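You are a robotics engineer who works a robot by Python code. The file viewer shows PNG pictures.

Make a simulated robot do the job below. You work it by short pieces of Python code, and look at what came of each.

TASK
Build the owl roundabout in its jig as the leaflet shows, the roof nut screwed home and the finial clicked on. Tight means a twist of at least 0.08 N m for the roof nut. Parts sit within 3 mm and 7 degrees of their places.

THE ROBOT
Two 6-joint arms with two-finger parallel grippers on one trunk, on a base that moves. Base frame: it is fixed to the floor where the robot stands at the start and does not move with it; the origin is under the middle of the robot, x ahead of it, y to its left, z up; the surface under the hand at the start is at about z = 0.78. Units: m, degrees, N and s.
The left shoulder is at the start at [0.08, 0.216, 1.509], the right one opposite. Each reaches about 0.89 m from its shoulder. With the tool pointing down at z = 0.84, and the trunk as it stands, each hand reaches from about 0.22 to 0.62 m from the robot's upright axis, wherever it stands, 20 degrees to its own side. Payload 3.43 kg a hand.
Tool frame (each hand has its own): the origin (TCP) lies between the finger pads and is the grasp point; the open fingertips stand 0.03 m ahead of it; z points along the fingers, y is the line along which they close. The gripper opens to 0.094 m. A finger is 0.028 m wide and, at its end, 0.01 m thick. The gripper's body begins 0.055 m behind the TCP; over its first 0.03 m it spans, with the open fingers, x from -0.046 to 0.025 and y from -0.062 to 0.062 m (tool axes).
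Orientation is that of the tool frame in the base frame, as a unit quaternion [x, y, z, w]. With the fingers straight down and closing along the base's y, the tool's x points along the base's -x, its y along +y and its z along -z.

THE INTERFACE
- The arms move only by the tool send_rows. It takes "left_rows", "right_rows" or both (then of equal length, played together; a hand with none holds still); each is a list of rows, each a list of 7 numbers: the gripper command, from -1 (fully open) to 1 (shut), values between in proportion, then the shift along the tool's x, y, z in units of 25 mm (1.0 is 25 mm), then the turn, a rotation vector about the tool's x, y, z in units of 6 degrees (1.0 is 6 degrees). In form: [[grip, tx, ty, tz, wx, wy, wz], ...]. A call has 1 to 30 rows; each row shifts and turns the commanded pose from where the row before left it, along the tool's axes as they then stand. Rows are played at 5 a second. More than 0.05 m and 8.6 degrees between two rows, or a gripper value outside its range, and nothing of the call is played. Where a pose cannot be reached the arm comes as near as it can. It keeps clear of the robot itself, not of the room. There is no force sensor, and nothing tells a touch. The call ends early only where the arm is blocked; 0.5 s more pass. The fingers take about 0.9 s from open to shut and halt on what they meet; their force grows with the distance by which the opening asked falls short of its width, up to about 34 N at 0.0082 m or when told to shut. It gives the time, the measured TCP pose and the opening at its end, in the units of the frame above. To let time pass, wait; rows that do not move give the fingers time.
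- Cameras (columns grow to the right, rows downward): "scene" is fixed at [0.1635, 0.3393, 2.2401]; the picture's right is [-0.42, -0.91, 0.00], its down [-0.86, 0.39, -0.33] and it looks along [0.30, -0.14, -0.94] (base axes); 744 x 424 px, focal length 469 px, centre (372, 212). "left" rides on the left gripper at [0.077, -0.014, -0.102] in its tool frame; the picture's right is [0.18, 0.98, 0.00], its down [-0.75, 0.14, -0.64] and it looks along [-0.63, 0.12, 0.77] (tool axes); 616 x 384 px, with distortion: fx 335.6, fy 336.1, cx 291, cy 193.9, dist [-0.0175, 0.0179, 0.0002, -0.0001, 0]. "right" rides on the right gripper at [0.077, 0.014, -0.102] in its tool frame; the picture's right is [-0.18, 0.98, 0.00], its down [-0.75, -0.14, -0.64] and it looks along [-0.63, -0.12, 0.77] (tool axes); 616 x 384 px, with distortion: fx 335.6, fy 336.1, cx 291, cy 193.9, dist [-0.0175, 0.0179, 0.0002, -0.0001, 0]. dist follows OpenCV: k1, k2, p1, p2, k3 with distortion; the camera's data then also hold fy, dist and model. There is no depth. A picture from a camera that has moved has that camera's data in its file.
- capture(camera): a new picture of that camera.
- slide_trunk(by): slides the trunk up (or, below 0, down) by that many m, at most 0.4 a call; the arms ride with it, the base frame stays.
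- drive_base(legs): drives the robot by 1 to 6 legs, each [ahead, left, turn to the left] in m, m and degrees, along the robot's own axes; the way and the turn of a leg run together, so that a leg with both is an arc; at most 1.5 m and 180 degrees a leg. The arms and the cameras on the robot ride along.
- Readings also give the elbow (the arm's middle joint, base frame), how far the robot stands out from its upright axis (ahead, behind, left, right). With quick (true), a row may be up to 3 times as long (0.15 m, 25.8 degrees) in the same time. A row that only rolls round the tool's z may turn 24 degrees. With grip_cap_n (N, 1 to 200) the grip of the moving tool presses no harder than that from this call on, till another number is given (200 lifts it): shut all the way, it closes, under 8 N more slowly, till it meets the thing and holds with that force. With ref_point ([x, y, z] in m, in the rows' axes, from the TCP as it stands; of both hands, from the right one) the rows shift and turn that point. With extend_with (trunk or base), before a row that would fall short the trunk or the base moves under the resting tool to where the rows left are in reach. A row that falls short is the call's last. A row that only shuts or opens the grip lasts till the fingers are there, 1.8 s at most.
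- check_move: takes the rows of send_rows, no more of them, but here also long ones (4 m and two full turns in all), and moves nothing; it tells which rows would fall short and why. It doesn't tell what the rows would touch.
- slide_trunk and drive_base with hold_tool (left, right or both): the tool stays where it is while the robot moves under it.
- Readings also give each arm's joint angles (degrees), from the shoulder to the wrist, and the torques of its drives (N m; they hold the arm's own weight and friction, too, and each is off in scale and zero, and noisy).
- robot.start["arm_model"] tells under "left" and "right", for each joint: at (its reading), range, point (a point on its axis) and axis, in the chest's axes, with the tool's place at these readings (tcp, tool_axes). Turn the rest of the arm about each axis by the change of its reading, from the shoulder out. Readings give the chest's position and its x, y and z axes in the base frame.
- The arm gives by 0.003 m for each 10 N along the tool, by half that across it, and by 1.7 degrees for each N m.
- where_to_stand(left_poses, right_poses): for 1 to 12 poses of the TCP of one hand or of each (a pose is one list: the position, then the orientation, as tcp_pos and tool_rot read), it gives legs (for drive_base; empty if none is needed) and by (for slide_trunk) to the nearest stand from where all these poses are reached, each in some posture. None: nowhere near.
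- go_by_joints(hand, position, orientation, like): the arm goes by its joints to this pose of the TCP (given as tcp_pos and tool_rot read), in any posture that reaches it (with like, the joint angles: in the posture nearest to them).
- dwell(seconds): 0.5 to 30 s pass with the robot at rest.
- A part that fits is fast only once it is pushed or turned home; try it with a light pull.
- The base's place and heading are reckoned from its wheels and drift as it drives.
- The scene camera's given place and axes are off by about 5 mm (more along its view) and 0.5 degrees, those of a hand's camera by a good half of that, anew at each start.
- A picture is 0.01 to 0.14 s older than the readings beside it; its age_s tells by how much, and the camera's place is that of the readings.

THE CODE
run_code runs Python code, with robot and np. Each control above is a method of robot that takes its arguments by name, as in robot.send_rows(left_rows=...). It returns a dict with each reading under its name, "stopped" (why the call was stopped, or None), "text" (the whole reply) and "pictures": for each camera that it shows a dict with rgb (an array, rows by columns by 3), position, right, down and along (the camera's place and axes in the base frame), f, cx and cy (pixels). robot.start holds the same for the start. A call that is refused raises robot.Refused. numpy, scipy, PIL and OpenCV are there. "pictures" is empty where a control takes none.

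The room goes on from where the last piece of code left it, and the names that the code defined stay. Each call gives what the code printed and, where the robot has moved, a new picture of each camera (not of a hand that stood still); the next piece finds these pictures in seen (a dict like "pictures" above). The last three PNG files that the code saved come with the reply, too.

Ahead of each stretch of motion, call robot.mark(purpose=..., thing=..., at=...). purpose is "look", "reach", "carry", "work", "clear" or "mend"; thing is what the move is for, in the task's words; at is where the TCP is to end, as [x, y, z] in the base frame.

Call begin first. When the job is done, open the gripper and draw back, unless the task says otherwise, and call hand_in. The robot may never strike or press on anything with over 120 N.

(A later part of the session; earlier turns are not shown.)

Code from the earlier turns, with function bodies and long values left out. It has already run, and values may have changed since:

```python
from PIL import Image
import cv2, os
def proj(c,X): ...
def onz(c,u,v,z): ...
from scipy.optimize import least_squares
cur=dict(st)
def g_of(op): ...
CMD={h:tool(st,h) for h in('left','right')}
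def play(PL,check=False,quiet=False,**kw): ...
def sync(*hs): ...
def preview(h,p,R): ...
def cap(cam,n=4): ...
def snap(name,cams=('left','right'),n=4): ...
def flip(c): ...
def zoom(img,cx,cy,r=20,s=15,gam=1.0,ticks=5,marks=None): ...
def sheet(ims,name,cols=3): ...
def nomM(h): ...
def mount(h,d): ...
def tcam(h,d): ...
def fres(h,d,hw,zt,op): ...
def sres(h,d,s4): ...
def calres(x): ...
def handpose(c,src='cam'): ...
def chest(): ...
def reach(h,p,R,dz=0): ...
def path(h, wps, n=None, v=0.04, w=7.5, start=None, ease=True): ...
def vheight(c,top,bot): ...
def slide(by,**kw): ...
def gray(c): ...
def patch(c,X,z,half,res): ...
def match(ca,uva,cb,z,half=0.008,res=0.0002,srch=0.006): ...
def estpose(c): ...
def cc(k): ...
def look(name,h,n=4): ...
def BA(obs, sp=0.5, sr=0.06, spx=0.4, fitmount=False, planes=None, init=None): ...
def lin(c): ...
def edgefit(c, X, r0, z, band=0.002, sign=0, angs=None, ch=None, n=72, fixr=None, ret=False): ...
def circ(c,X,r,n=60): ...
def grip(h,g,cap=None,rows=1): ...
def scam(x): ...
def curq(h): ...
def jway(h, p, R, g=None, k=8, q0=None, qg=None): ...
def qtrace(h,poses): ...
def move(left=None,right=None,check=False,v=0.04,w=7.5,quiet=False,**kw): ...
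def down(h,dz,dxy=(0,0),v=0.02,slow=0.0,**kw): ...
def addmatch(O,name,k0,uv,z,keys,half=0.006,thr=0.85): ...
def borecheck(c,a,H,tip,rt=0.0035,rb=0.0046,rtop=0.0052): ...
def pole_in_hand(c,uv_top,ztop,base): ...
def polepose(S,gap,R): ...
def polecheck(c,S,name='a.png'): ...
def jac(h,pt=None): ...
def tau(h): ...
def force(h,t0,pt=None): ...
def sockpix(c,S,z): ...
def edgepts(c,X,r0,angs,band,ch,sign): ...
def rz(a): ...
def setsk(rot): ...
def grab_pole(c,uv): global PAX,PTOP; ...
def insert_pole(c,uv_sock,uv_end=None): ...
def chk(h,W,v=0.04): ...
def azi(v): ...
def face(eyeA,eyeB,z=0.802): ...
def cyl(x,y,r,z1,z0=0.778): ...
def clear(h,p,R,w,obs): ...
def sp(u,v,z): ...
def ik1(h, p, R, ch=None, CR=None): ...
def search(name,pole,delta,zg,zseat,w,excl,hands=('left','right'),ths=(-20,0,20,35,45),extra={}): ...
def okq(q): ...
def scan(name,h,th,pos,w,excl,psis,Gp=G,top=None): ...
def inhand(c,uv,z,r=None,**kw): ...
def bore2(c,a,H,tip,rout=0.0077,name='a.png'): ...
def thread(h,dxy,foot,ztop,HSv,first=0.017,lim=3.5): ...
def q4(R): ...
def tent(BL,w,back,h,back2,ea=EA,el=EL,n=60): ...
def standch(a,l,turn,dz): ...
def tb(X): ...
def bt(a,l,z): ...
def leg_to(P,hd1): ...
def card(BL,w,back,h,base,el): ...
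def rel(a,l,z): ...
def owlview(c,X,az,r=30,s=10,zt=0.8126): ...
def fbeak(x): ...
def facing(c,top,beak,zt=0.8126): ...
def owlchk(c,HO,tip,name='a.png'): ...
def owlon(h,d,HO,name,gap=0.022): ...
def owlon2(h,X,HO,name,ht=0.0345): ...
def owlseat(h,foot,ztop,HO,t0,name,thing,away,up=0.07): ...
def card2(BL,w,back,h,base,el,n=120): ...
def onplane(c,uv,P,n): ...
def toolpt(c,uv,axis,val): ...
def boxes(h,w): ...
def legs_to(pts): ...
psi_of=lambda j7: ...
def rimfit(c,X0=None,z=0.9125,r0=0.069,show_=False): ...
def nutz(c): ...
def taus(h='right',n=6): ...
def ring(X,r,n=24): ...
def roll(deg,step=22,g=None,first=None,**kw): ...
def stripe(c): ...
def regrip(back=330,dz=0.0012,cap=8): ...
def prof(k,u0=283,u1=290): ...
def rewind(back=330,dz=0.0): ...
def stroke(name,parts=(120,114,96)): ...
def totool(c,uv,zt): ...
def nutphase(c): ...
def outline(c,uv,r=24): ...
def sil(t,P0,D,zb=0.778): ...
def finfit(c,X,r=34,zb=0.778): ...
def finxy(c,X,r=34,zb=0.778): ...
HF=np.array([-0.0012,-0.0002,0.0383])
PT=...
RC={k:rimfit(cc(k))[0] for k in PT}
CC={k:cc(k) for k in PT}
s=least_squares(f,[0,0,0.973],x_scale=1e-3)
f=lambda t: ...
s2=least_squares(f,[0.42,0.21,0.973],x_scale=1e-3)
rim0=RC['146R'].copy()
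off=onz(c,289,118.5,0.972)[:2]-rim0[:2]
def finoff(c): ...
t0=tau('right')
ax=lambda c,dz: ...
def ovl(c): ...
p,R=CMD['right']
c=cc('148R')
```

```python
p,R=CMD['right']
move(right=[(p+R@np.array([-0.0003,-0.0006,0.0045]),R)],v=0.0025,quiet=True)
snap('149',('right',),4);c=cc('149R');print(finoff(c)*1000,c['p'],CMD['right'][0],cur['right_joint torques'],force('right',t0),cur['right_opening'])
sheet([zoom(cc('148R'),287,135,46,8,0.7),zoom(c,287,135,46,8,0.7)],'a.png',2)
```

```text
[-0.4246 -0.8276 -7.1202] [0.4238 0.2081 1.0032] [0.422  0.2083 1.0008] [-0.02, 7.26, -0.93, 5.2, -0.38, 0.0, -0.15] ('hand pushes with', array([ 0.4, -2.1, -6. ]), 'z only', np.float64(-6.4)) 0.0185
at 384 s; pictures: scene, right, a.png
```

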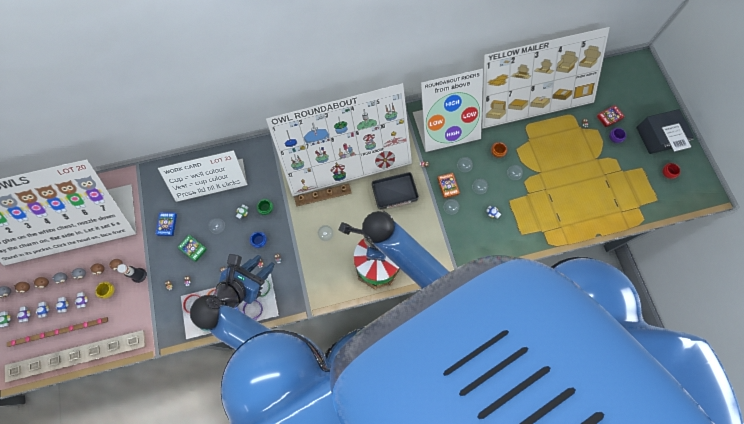

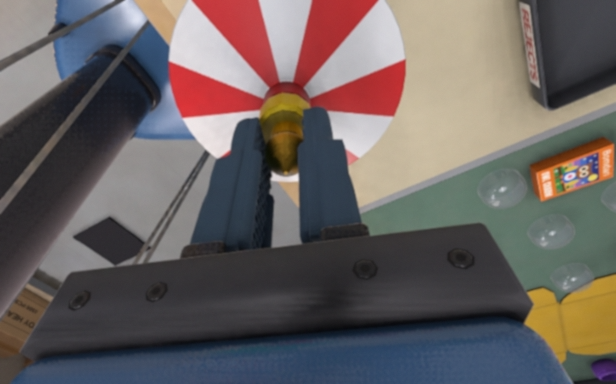

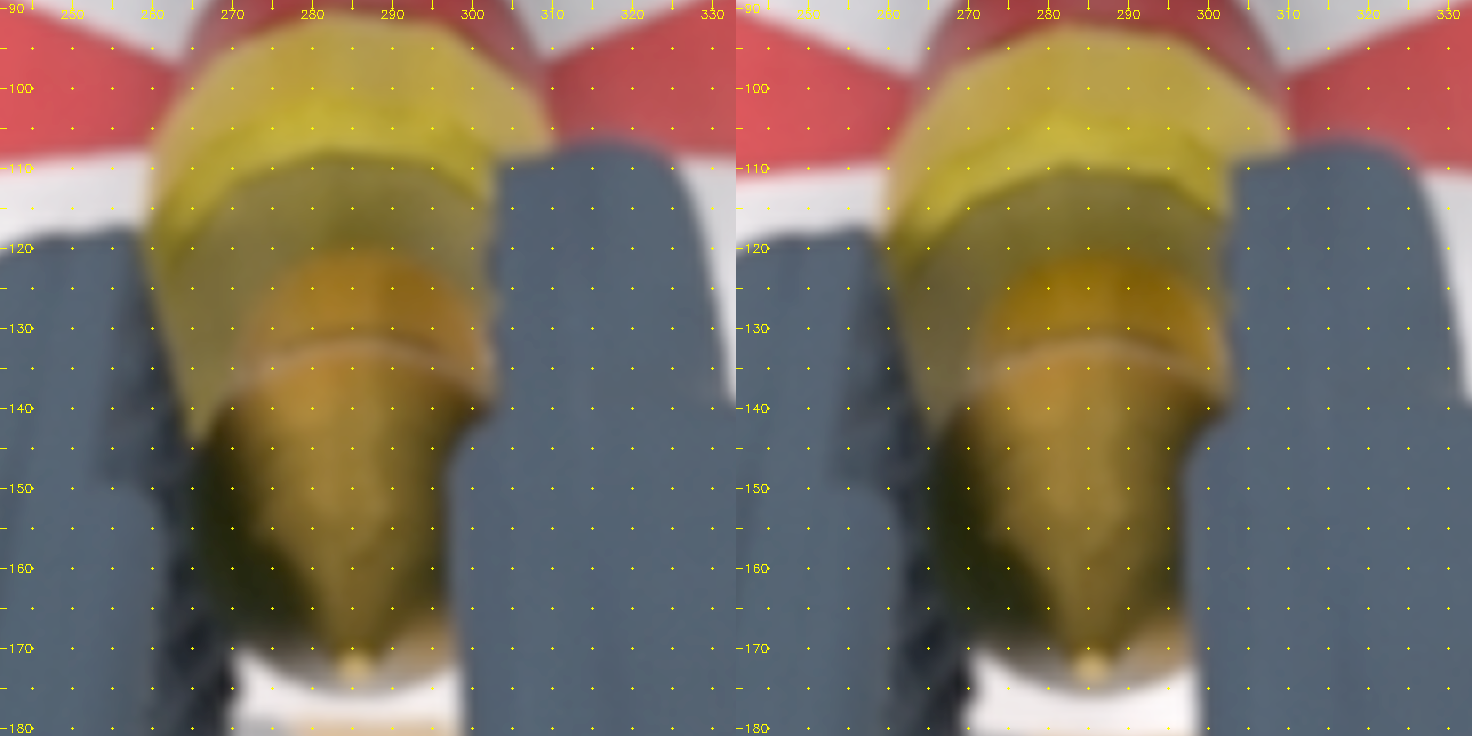

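```python
p,R=CMD['right']
move(right=[(p+R@np.array([0,0,0.003]),R)],v=0.0016,quiet=True)
snap('150',('right',),4);c=cc('150R');print(finoff(c)*1000,c['p'],CMD['right'][0],cur['right_joint torques'],force('right',t0),cur['right_opening'])
sheet([zoom(cc('149R'),287,135,46,8,0.7),zoom(c,287,135,46,8,0.7)],'a.png',2)
```

```text
[-1.0483 -0.2795 -7.7616] [0.4233 0.2079 1.0025] [0.422  0.2083 0.9978] [-0.63, 5.6, -0.53, 3.17, -0.52, 0.27, -0.14] ('hand pushes with', array([  1.8,  -1.9, -12.9]), 'z only', np.float64(-12.3)) 0.0185
at 385 s; pictures: scene, a.png
```

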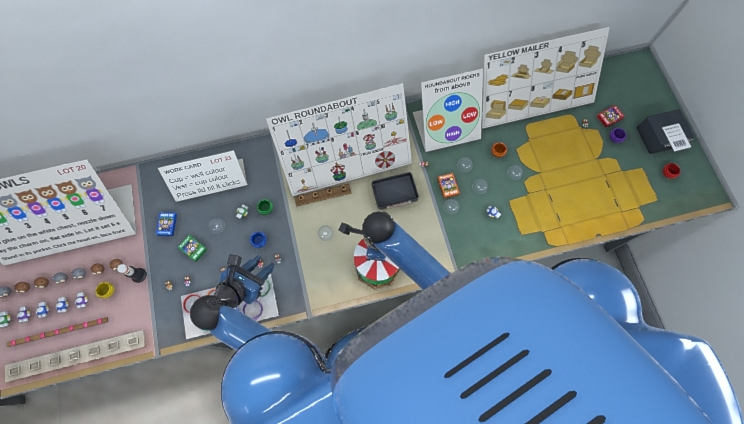

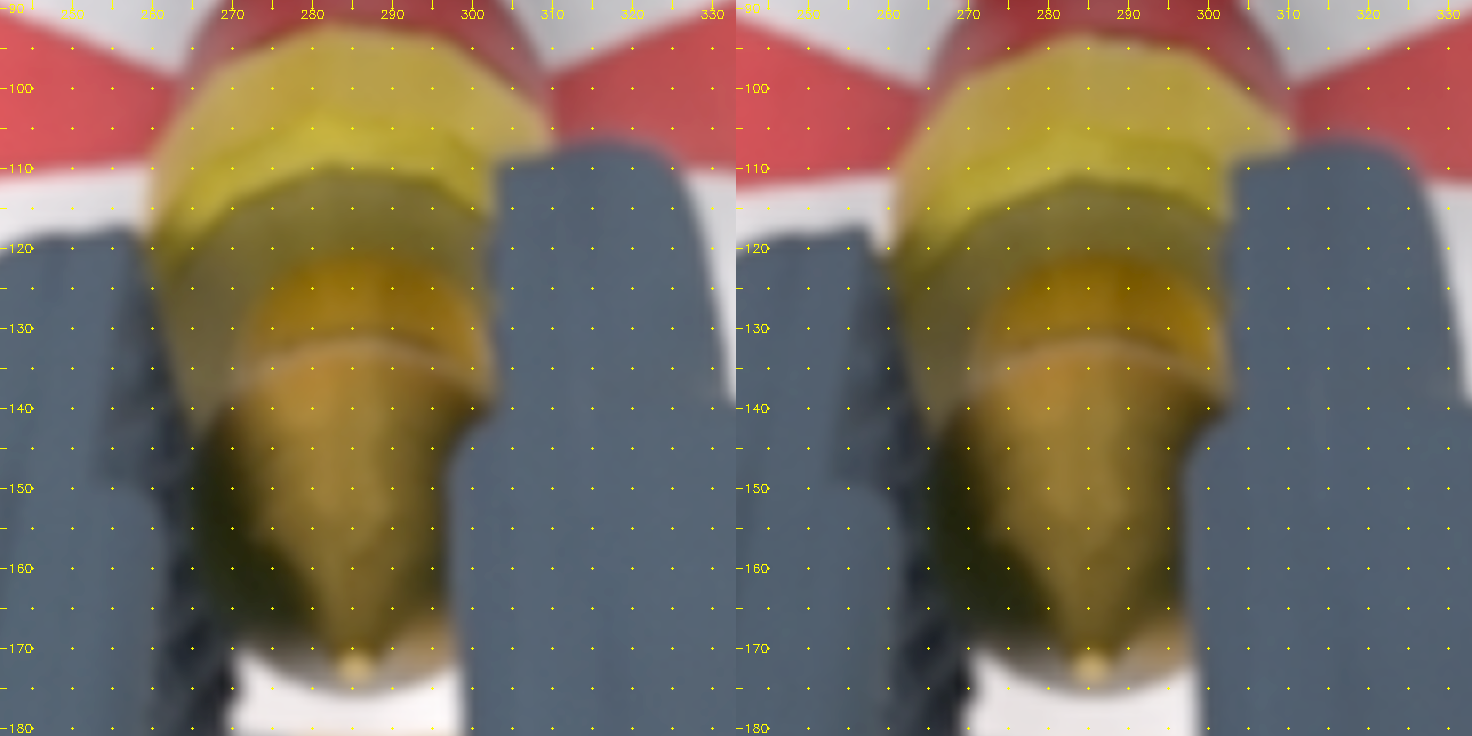

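```python
PB={'130R':(284.7,148.5),'132R':(285,149.5),'136aR':(285.3,150.8),'136cR':(285.6,155),'137cR':(285.7,156.5),'138R':(285.7,154.3),'139R':(290.2,150.5),'140R':(293.3,114),'146R':(289.4,104.3)}
for k,(u,v) in PB.items():
    c=CC[k];top=onz(c,PT[k][0],PT[k][1],0.972+PT[k][2]);d=c['position'][:2]-top[:2];d/=np.linalg.norm(d)
    g=lambda z:[((onz(c,u,v,z[0])[:2]-top[:2])@d-0.003)*1000]
    z=least_squares(g,[0.963],x_scale=1e-3).x[0];print(k,'peg height mm',round((0.972+PT[k][2]-z)*1000,1))
# top-face near edge against the peg axis
for k,(u,v) in {'139R':None,'140R':(292,97.8),'146R':(288.5,88.5)}.items() if False else {'140R':(292,97.8),'146R':(288.5,88.5)}.items():
    c=CC[k];top=onz(c,PT[k][0],PT[k][1],0.972)
    for z in(0.962,0.963,0.964): print(k,z,np.linalg.norm(onz(c,u,v,z)[:2]-top[:2]).round(4))
c=cc('150R')
for z in(0.961,0.962,0.963,0.964): print(z,'edge to finial axis',np.linalg.norm(onz(c,286,111.4,z)[:2]-(c['p']+c['R']@HF)[:2]).round(4))
print(c['p']+c['R']@HF)
snap('150s',('left',),6);sheet([zoom(cc('138L'),585,25,30,10,0.6),zoom(cc('140L'),585,25,30,10,0.6),zoom(cc('150sL'),585,25,30,10,0.6)],'b.png',3)
```

```text
130R peg height mm 10.0
132R peg height mm 9.4
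136aR peg height mm 9.9
136cR peg height mm 9.4
137cR peg height mm 9.8
138R peg height mm 9.9
139R peg height mm 10.1
140R peg height mm 9.8
146R peg height mm 9.7
140R 0.962 0.0115
140R 0.963 0.012
140R 0.964 0.0124
146R 0.962 0.0113
146R 0.963 0.0117
146R 0.964 0.0121
0.961 edge to finial axis 0.0097
0.962 edge to finial axis 0.0102
0.963 edge to finial axis 0.0107
0.964 edge to finial axis 0.0112
[0.4226 0.2071 0.9642]
at 385 s; pictures: b.png
```

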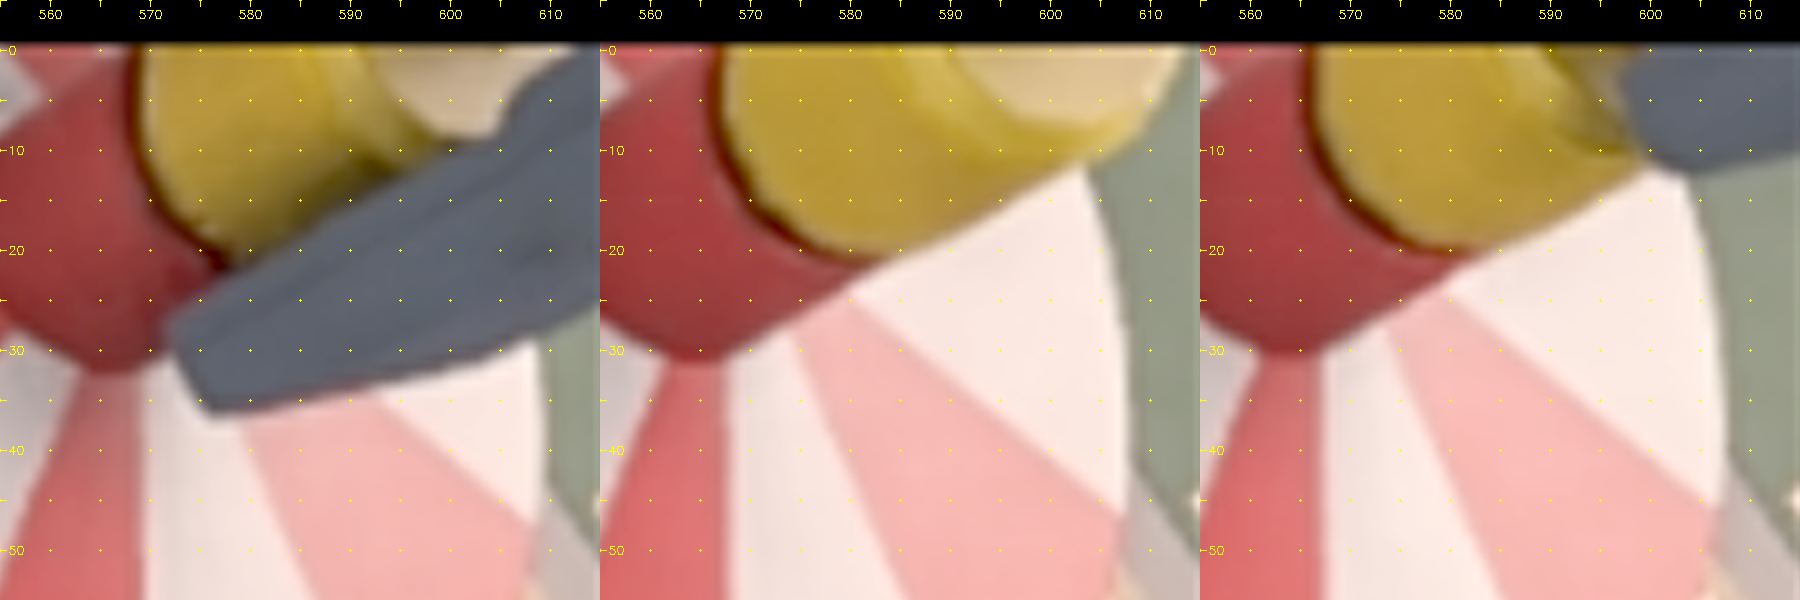

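```python
p,R=CMD['right']
move(right=[(p+R@np.array([0,0,0.0025]),R)],v=0.0016,quiet=True)
snap('151',('right',),4);c=cc('151R');print(finoff(c)*1000,c['p'],CMD['right'][0],cur['right_joint torques'],force('right',t0),cur['right_opening'])
sheet([zoom(cc('150R'),287,135,46,8,0.7),zoom(c,287,135,46,8,0.7)],'a.png',2)
```

```text
[-1.1442 -0.2512 -7.6308] [0.4237 0.2078 1.0027] [0.4219 0.2083 0.9953] [-1.09, 3.78, 0.07, 1.77, -0.24, 0.39, -0.08] ('hand pushes with', array([  1.7,  -0.4, -17.8]), 'z only', np.float64(-16.9)) 0.0185
at 385 s; pictures: scene, a.png
```

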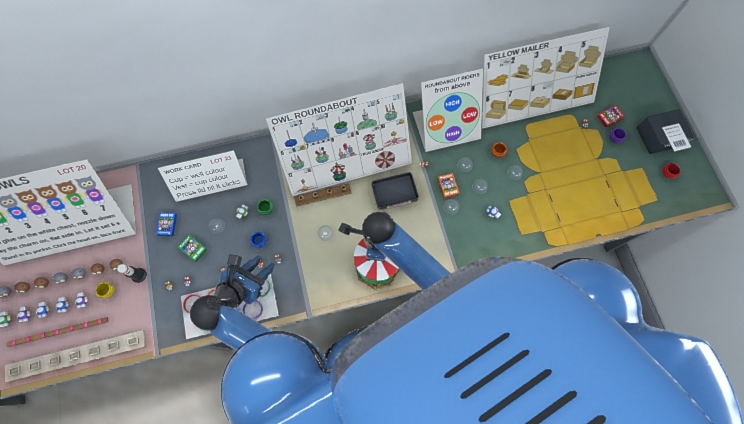

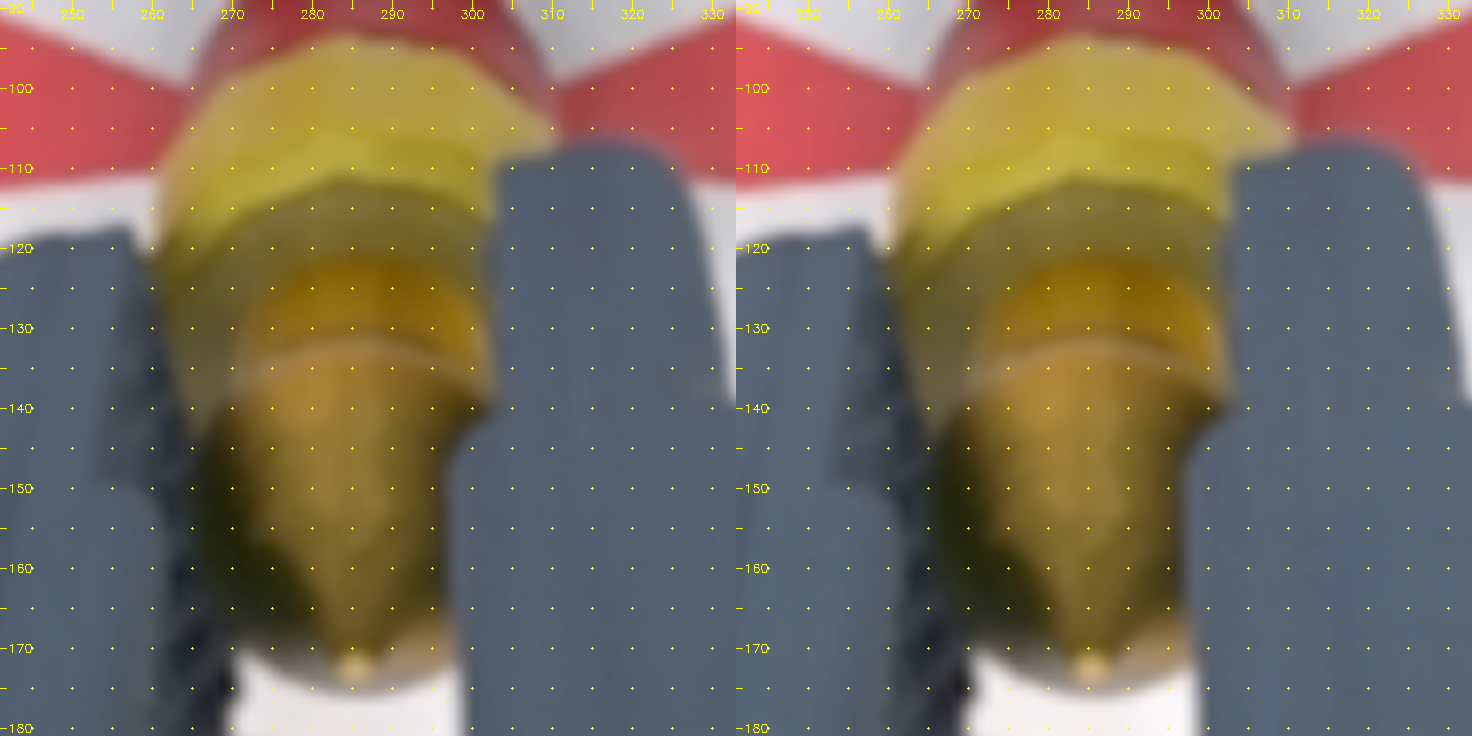

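```python
p,R=CMD['right']
robot.mark(purpose='work',thing='finial',at=[float(p[0]),float(p[1]),1.004])
move(right=[(np.array([p[0]+0.0005,p[1],1.0046]),R)],v=0.003,quiet=True)
snap('152',('right','left'),4);c=cc('152R');print(finoff(c)*1000,c['p'],CMD['right'][0],cur['right_tcp_pos'],cur['right_joint torques'],force('right',t0),cur['right_opening'],rimfit(c),rimfit(cc('151R')))
sheet([zoom(cc('151R'),287,135,46,8,0.7),zoom(c,287,135,46,8,0.7)],'a.png',2)
sheet([zoom(cc('140L'),585,25,30,10,0.6),zoom(cc('150sL'),585,25,30,10,0.6),zoom(cc('152L'),585,25,30,10,0.6)],'b.png',3)
```

```text
[-1.0865 -0.9257 -7.1474] [0.4244 0.2071 1.0031] [0.4224 0.2083 1.0046] [0.4235, 0.2079, 1.0033] [-1.74, 12.15, -0.56, 9.33, -0.26, -0.01, -0.05] ('hand pushes with', array([-0.1, -1.2,  7.3]), 'z only', np.float64(6.9)) 0.0185 (array([0.4222, 0.2055, 0.0695]), 107, np.float64(0.1280074466324388)) (array([0.4221, 0.2059, 0.0693]), 107, np.float64(0.10634526356957663))
at 387 s; pictures: scene, a.png, b.png
```

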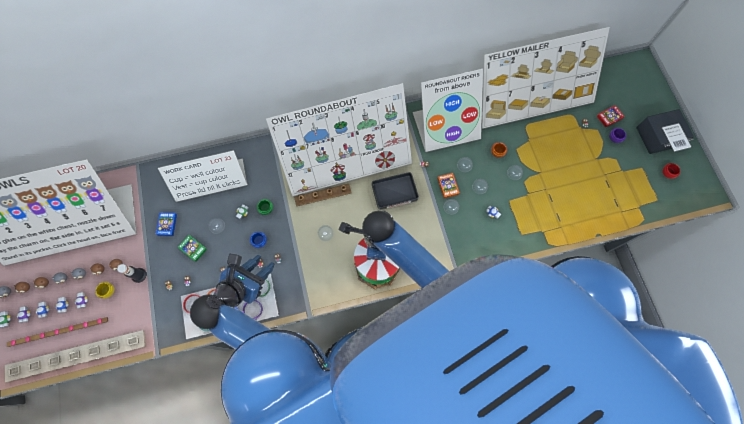

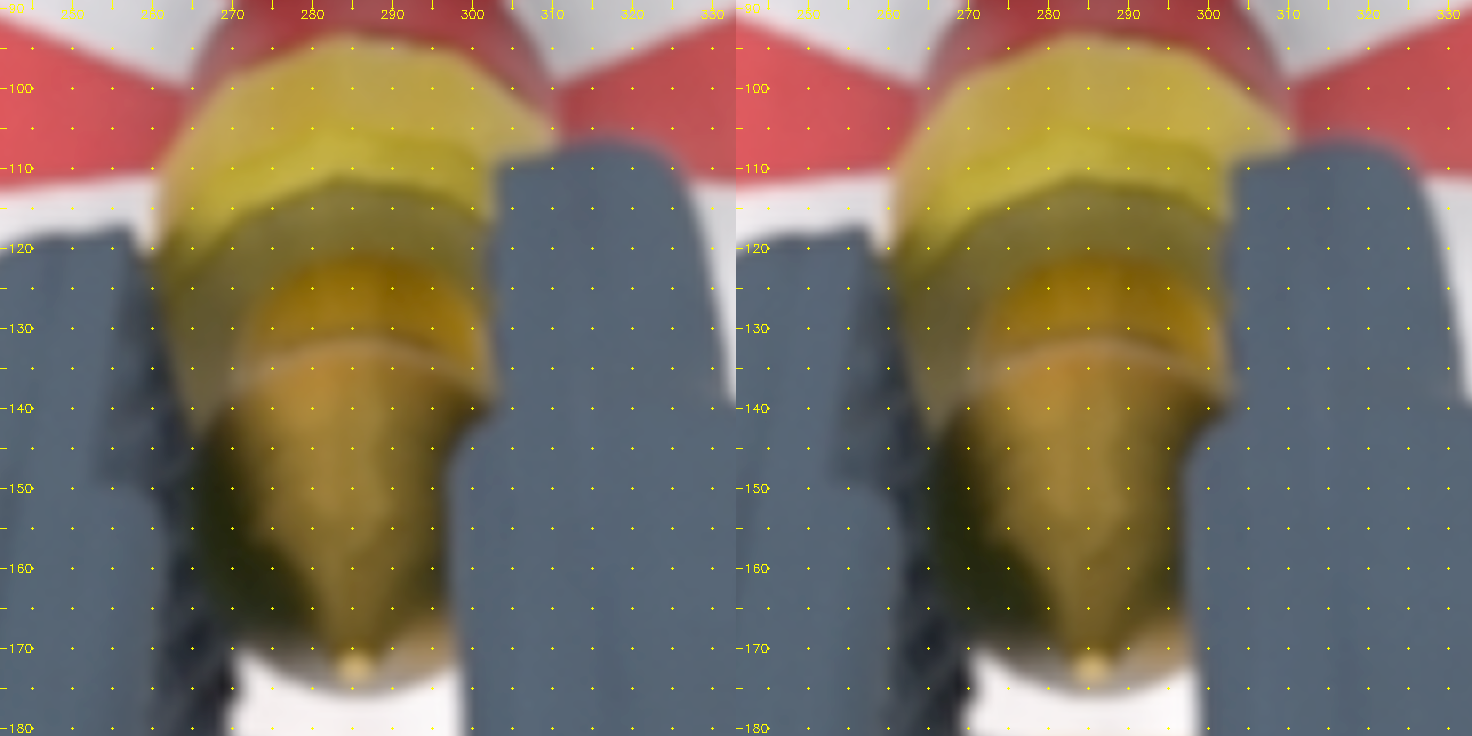

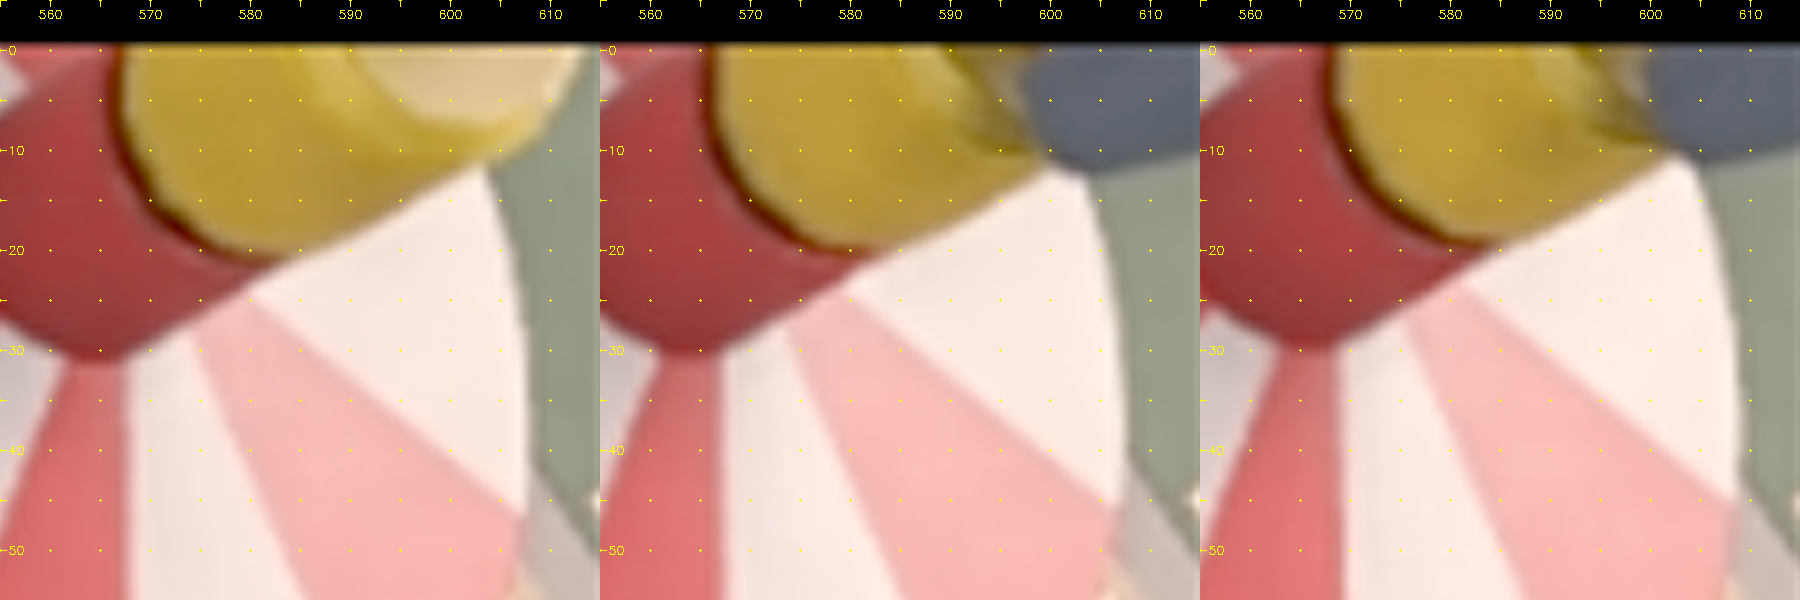

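```python
p,R=CMD['right']
robot.mark(purpose='clear',thing='finial',at=[0.423,0.208,1.028])
q=np.array([p[0],p[1],1.0018])
play({'right':[(q,R,1.0),(q,R,g_of(0.045))]},quiet=True);print(cur['right_opening'],cur['right_tcp_pos'])
snap('153',('right',),4)
move(right=[(np.array([p[0],p[1],1.029]),R,-1.0)],v=0.014)
snap('154',('right','left','scene'),5);c=cc('154R');print(rimfit(c),stripe(c))
sheet([zoom(cc('153R'),287,125,56,7,0.7),zoom(c,287,105,56,7,0.7)],'a.png',2)
sheet([zoom(cc('127sL'),510,100,100,4,0.7,1000),zoom(cc('154L'),510,100,100,4,0.7,1000)],'b.png',2)
```

```text
0.0455 [0.4251, 0.2072, 1.0028]
left tcp [0.49  0.514 1.062] err mm [-0.7 -0.3  0.2] deg [ 0.11 -0.1   0.09] open 0.0312 q [46.0, -12.0, 0.0, 120.3, 46.0, -101.4, 104.6] tau [1.01, 4.85, -1.09, 6.26, 1.06, 0.19, -0.17]
right tcp [0.423  0.2062 1.0301] err mm [ 0.6 -2.1  1.1] deg [0.17 0.02 0.08] open 0.0941 q [-36.8, 3.0, 0.0, 109.9, 0.2, -112.9, 146.5] tau [-1.33, 9.89, -0.74, 6.49, 0.04, 0.06, -0.06]
t 388.7 stopped None chest [0.0598, 0.2747, 1.5042] base [0.0602, 0.2772, -10.9]
(array([0.4221, 0.2061, 0.0693]), 97, np.float64(0.12128349444023856)) (np.float64(19.25), np.float64(0.96))
at 389 s; pictures: scene, right, a.png, b.png
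```

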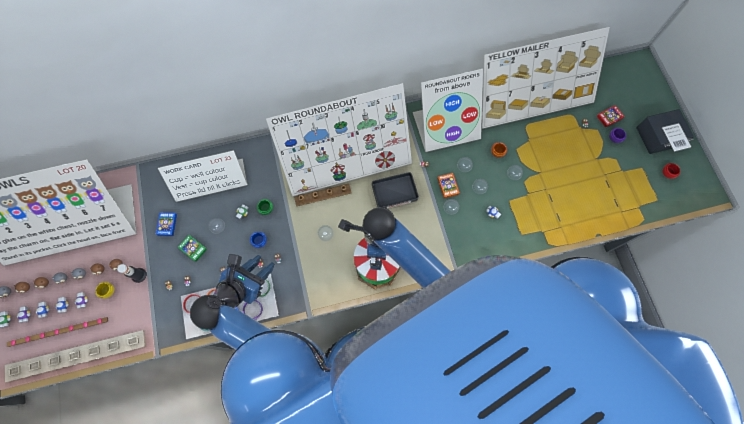

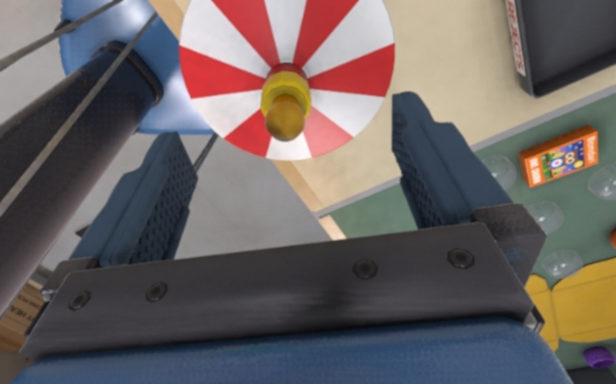

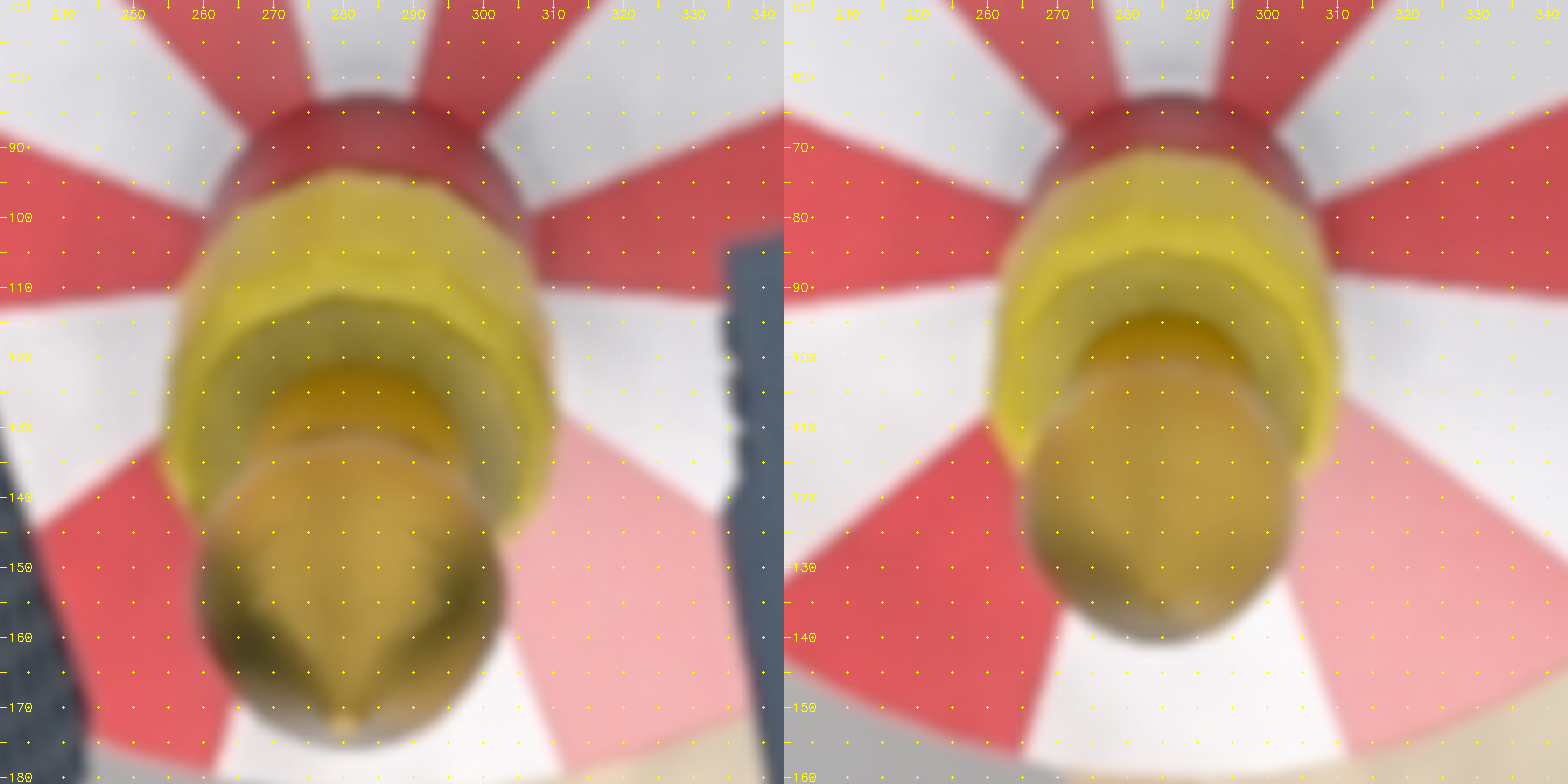

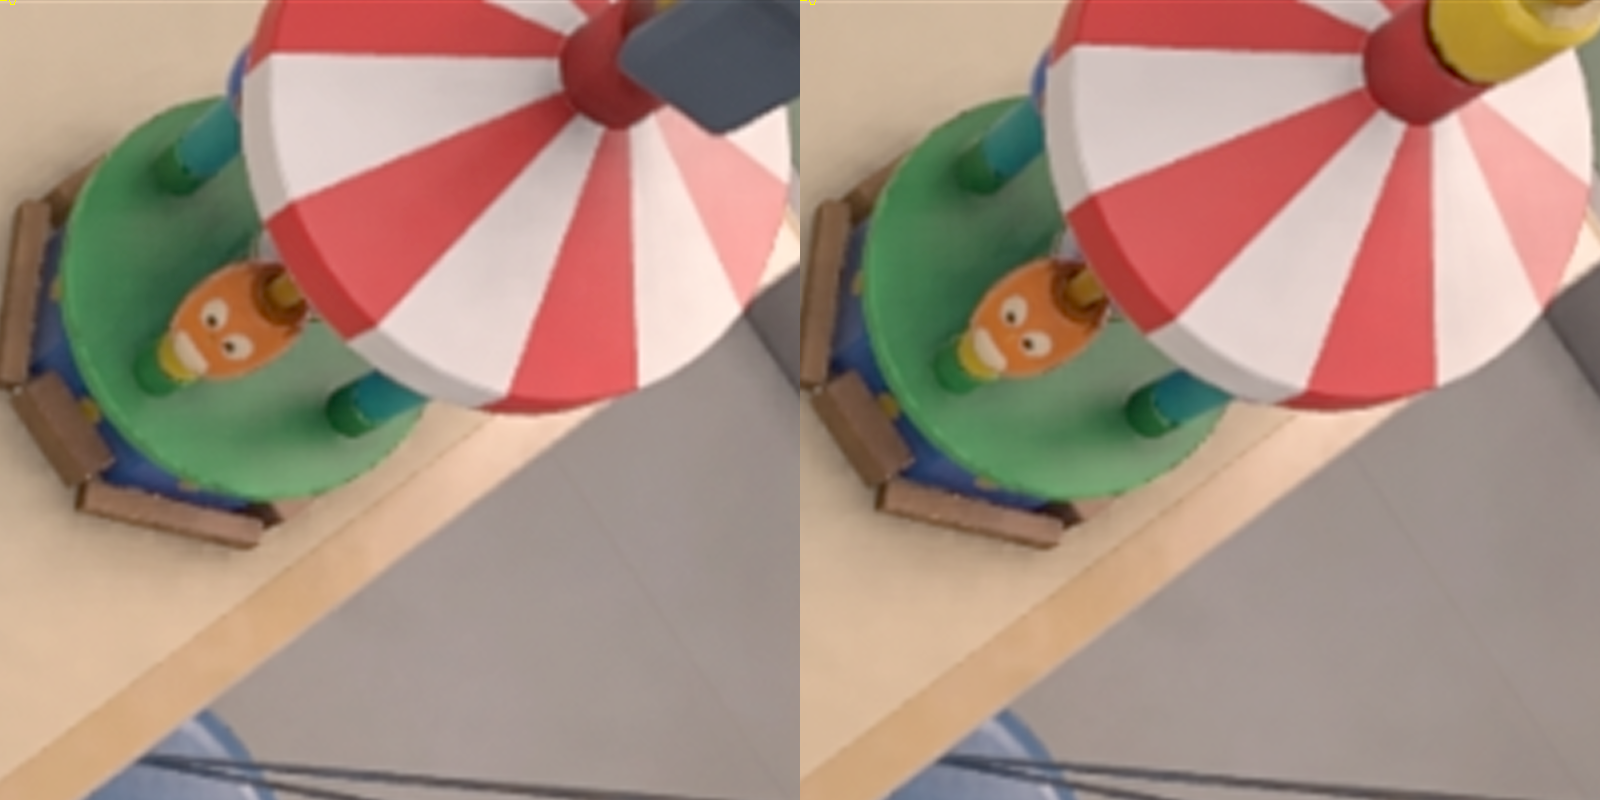

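```python
p,R=CMD['right']
E=np.array([0.49,-0.01,1.035])
robot.mark(purpose='clear',thing='owl roundabout',at=[float(x) for x in E])
pl,Rl=CMD['left']
move(right=[((0.44,0.13,1.031),R,-1.0),(E,R,-1.0)],left=[(pl,Rl,-1.0)])
snap('155',('right','left','scene'),5)
cs=cc('155S');c0=cc('0S')
sheet([zoom(c0,385,215,105,4,0.8,1000),zoom(cs,385,215,105,4,0.8,1000)],'a.png',2)
Image.fromarray(np.vstack([cv2.resize(c0['rgb'].astype('u1'),None,fx=2,fy=2,interpolation=cv2.INTER_CUBIC),cv2.resize(cs['rgb'].astype('u1'),None,fx=2,fy=2,interpolation=cv2.INTER_CUBIC)])).save('b.png')
```

```text
left tcp [0.4899 0.514  1.062 ] err mm [-0.8 -0.3  0.2] deg [ 0.    0.07 -0.1 ] open 0.0942 q [46.0, -12.0, 0.0, 120.3, 46.1, -101.4, 104.7] tau [1.14, 5.12, -1.08, 6.3, 1.05, 0.12, -0.21]
right tcp [ 0.491  -0.0127  1.0361] err mm [ 1.  -2.7  1.1] deg [0.17 0.02 0.08] open 0.0941 q [-2.2, 9.1, 0.0, 103.7, 0.2, -112.8, 111.8] tau [-2.0, 11.28, -0.23, 6.76, -0.03, 0.17, 0.01]
t 390.7 stopped None chest [0.0597, 0.275, 1.5042] base [0.0602, 0.2772, -11.0]
at 391 s; pictures: scene, right, left, a.png, b.png
```

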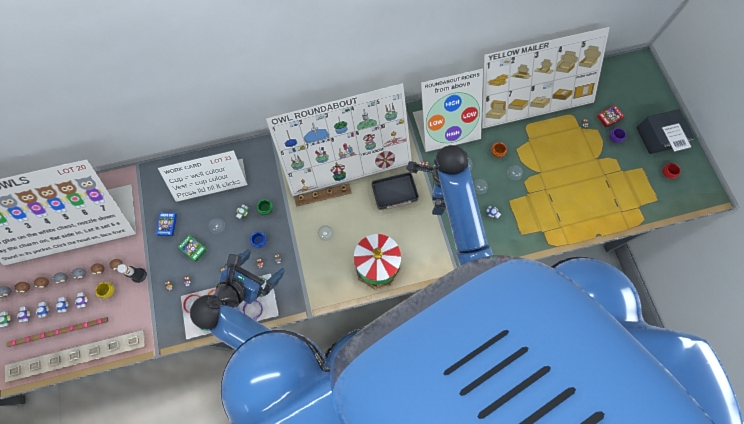

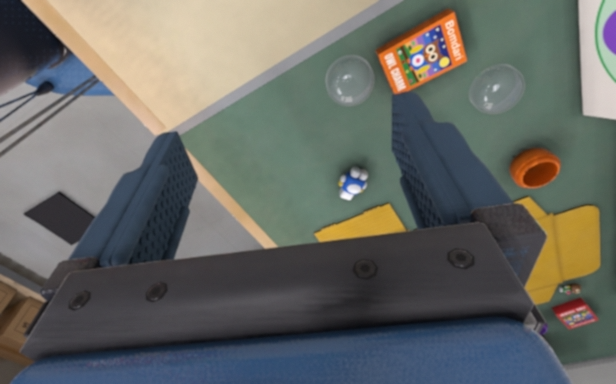

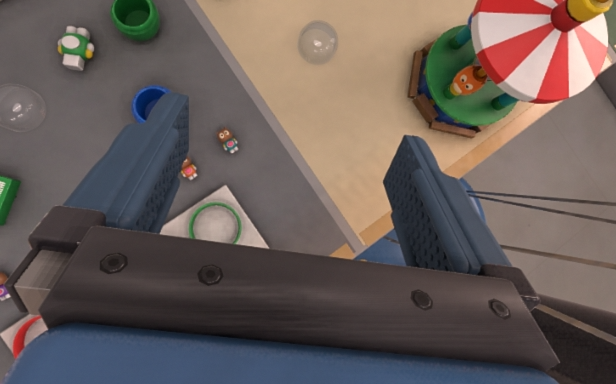

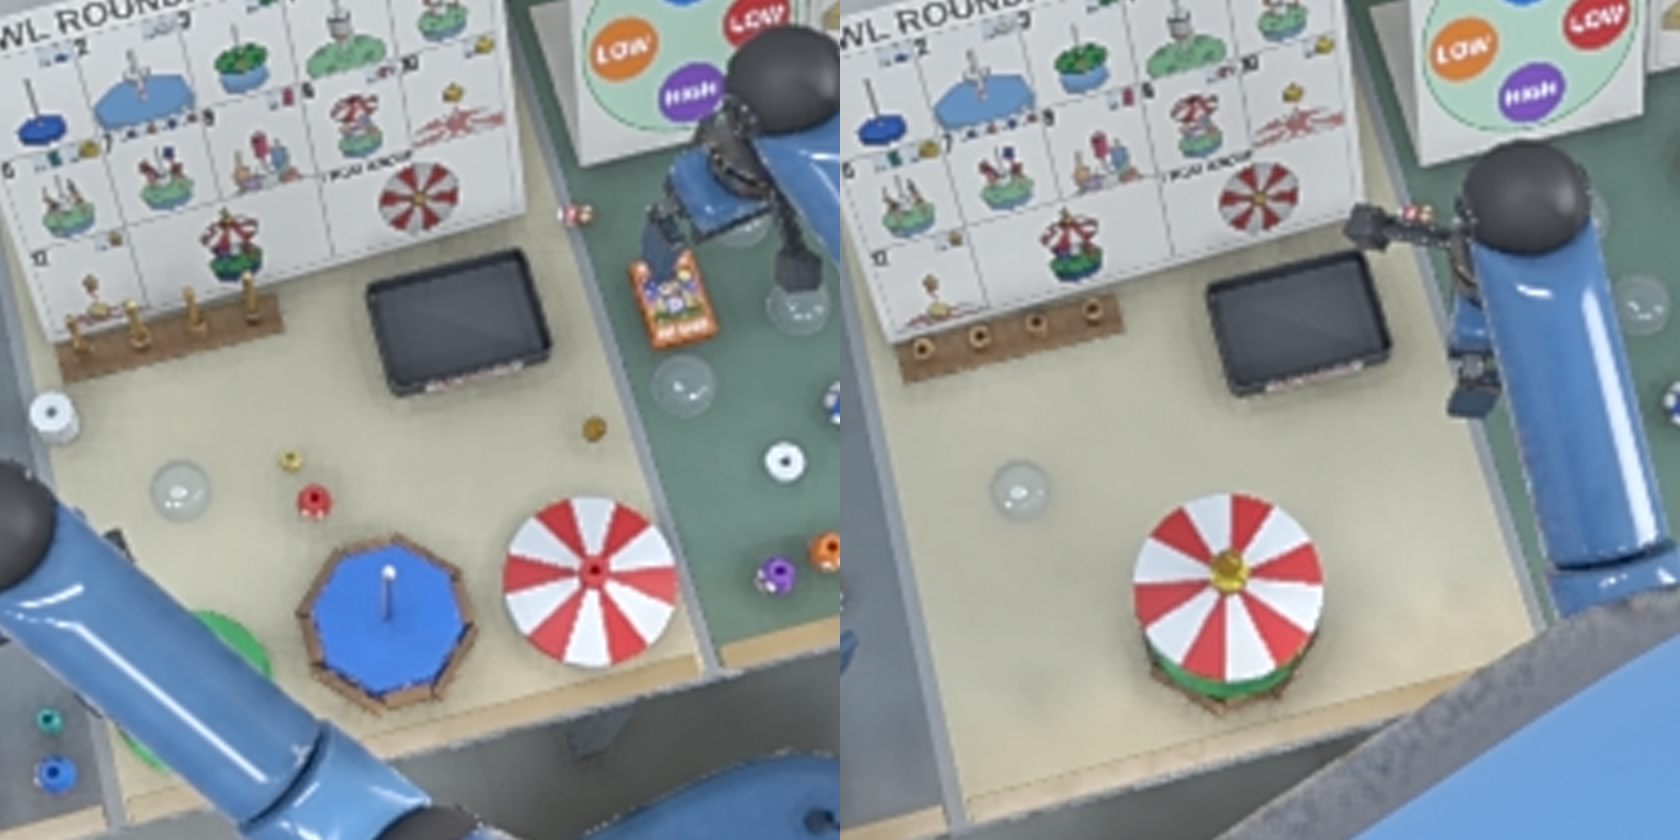

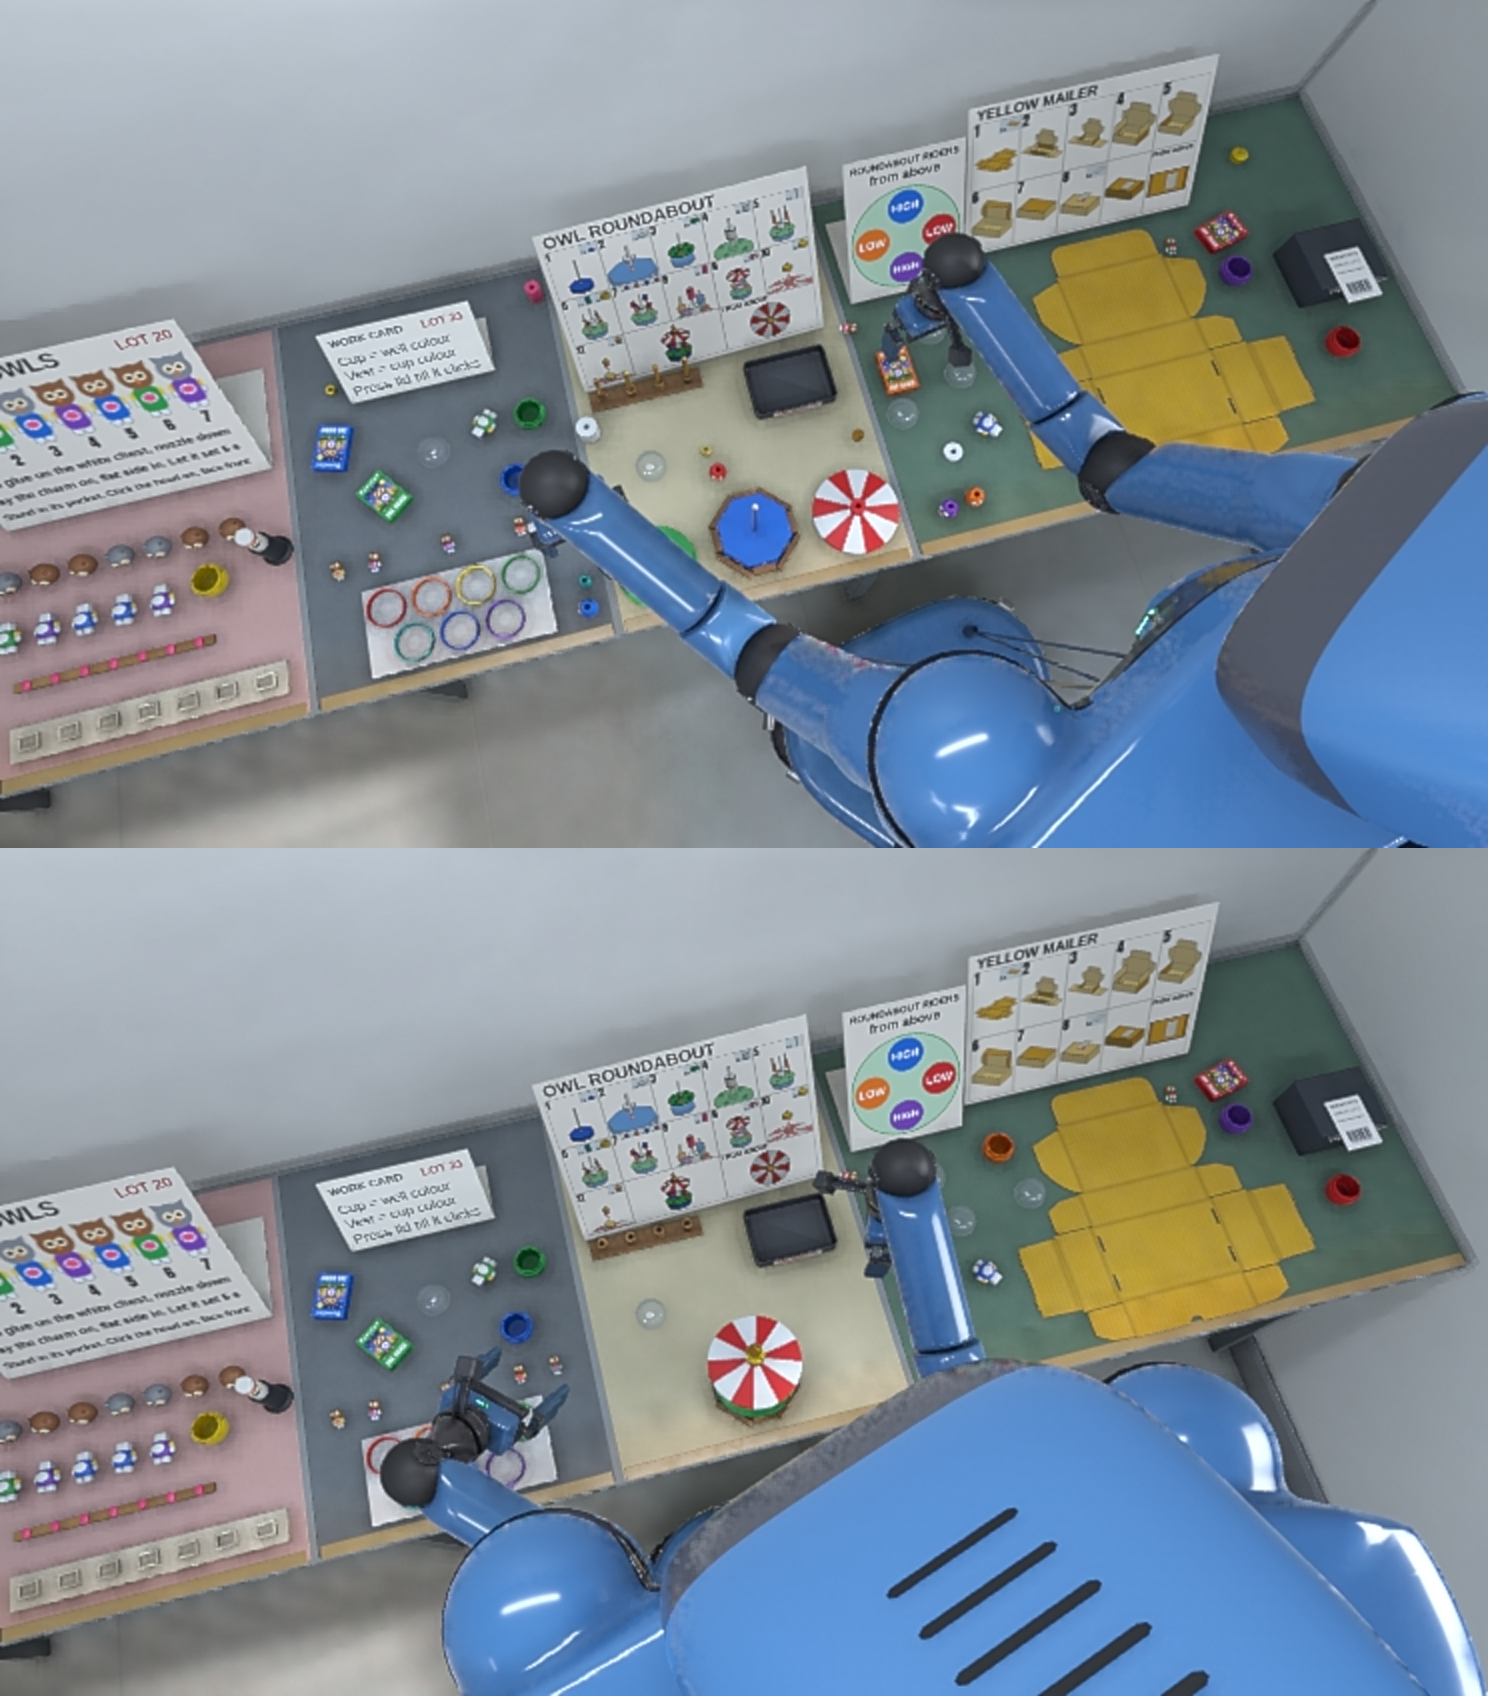

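Request:
hand_in()

```text
Handed in.
```

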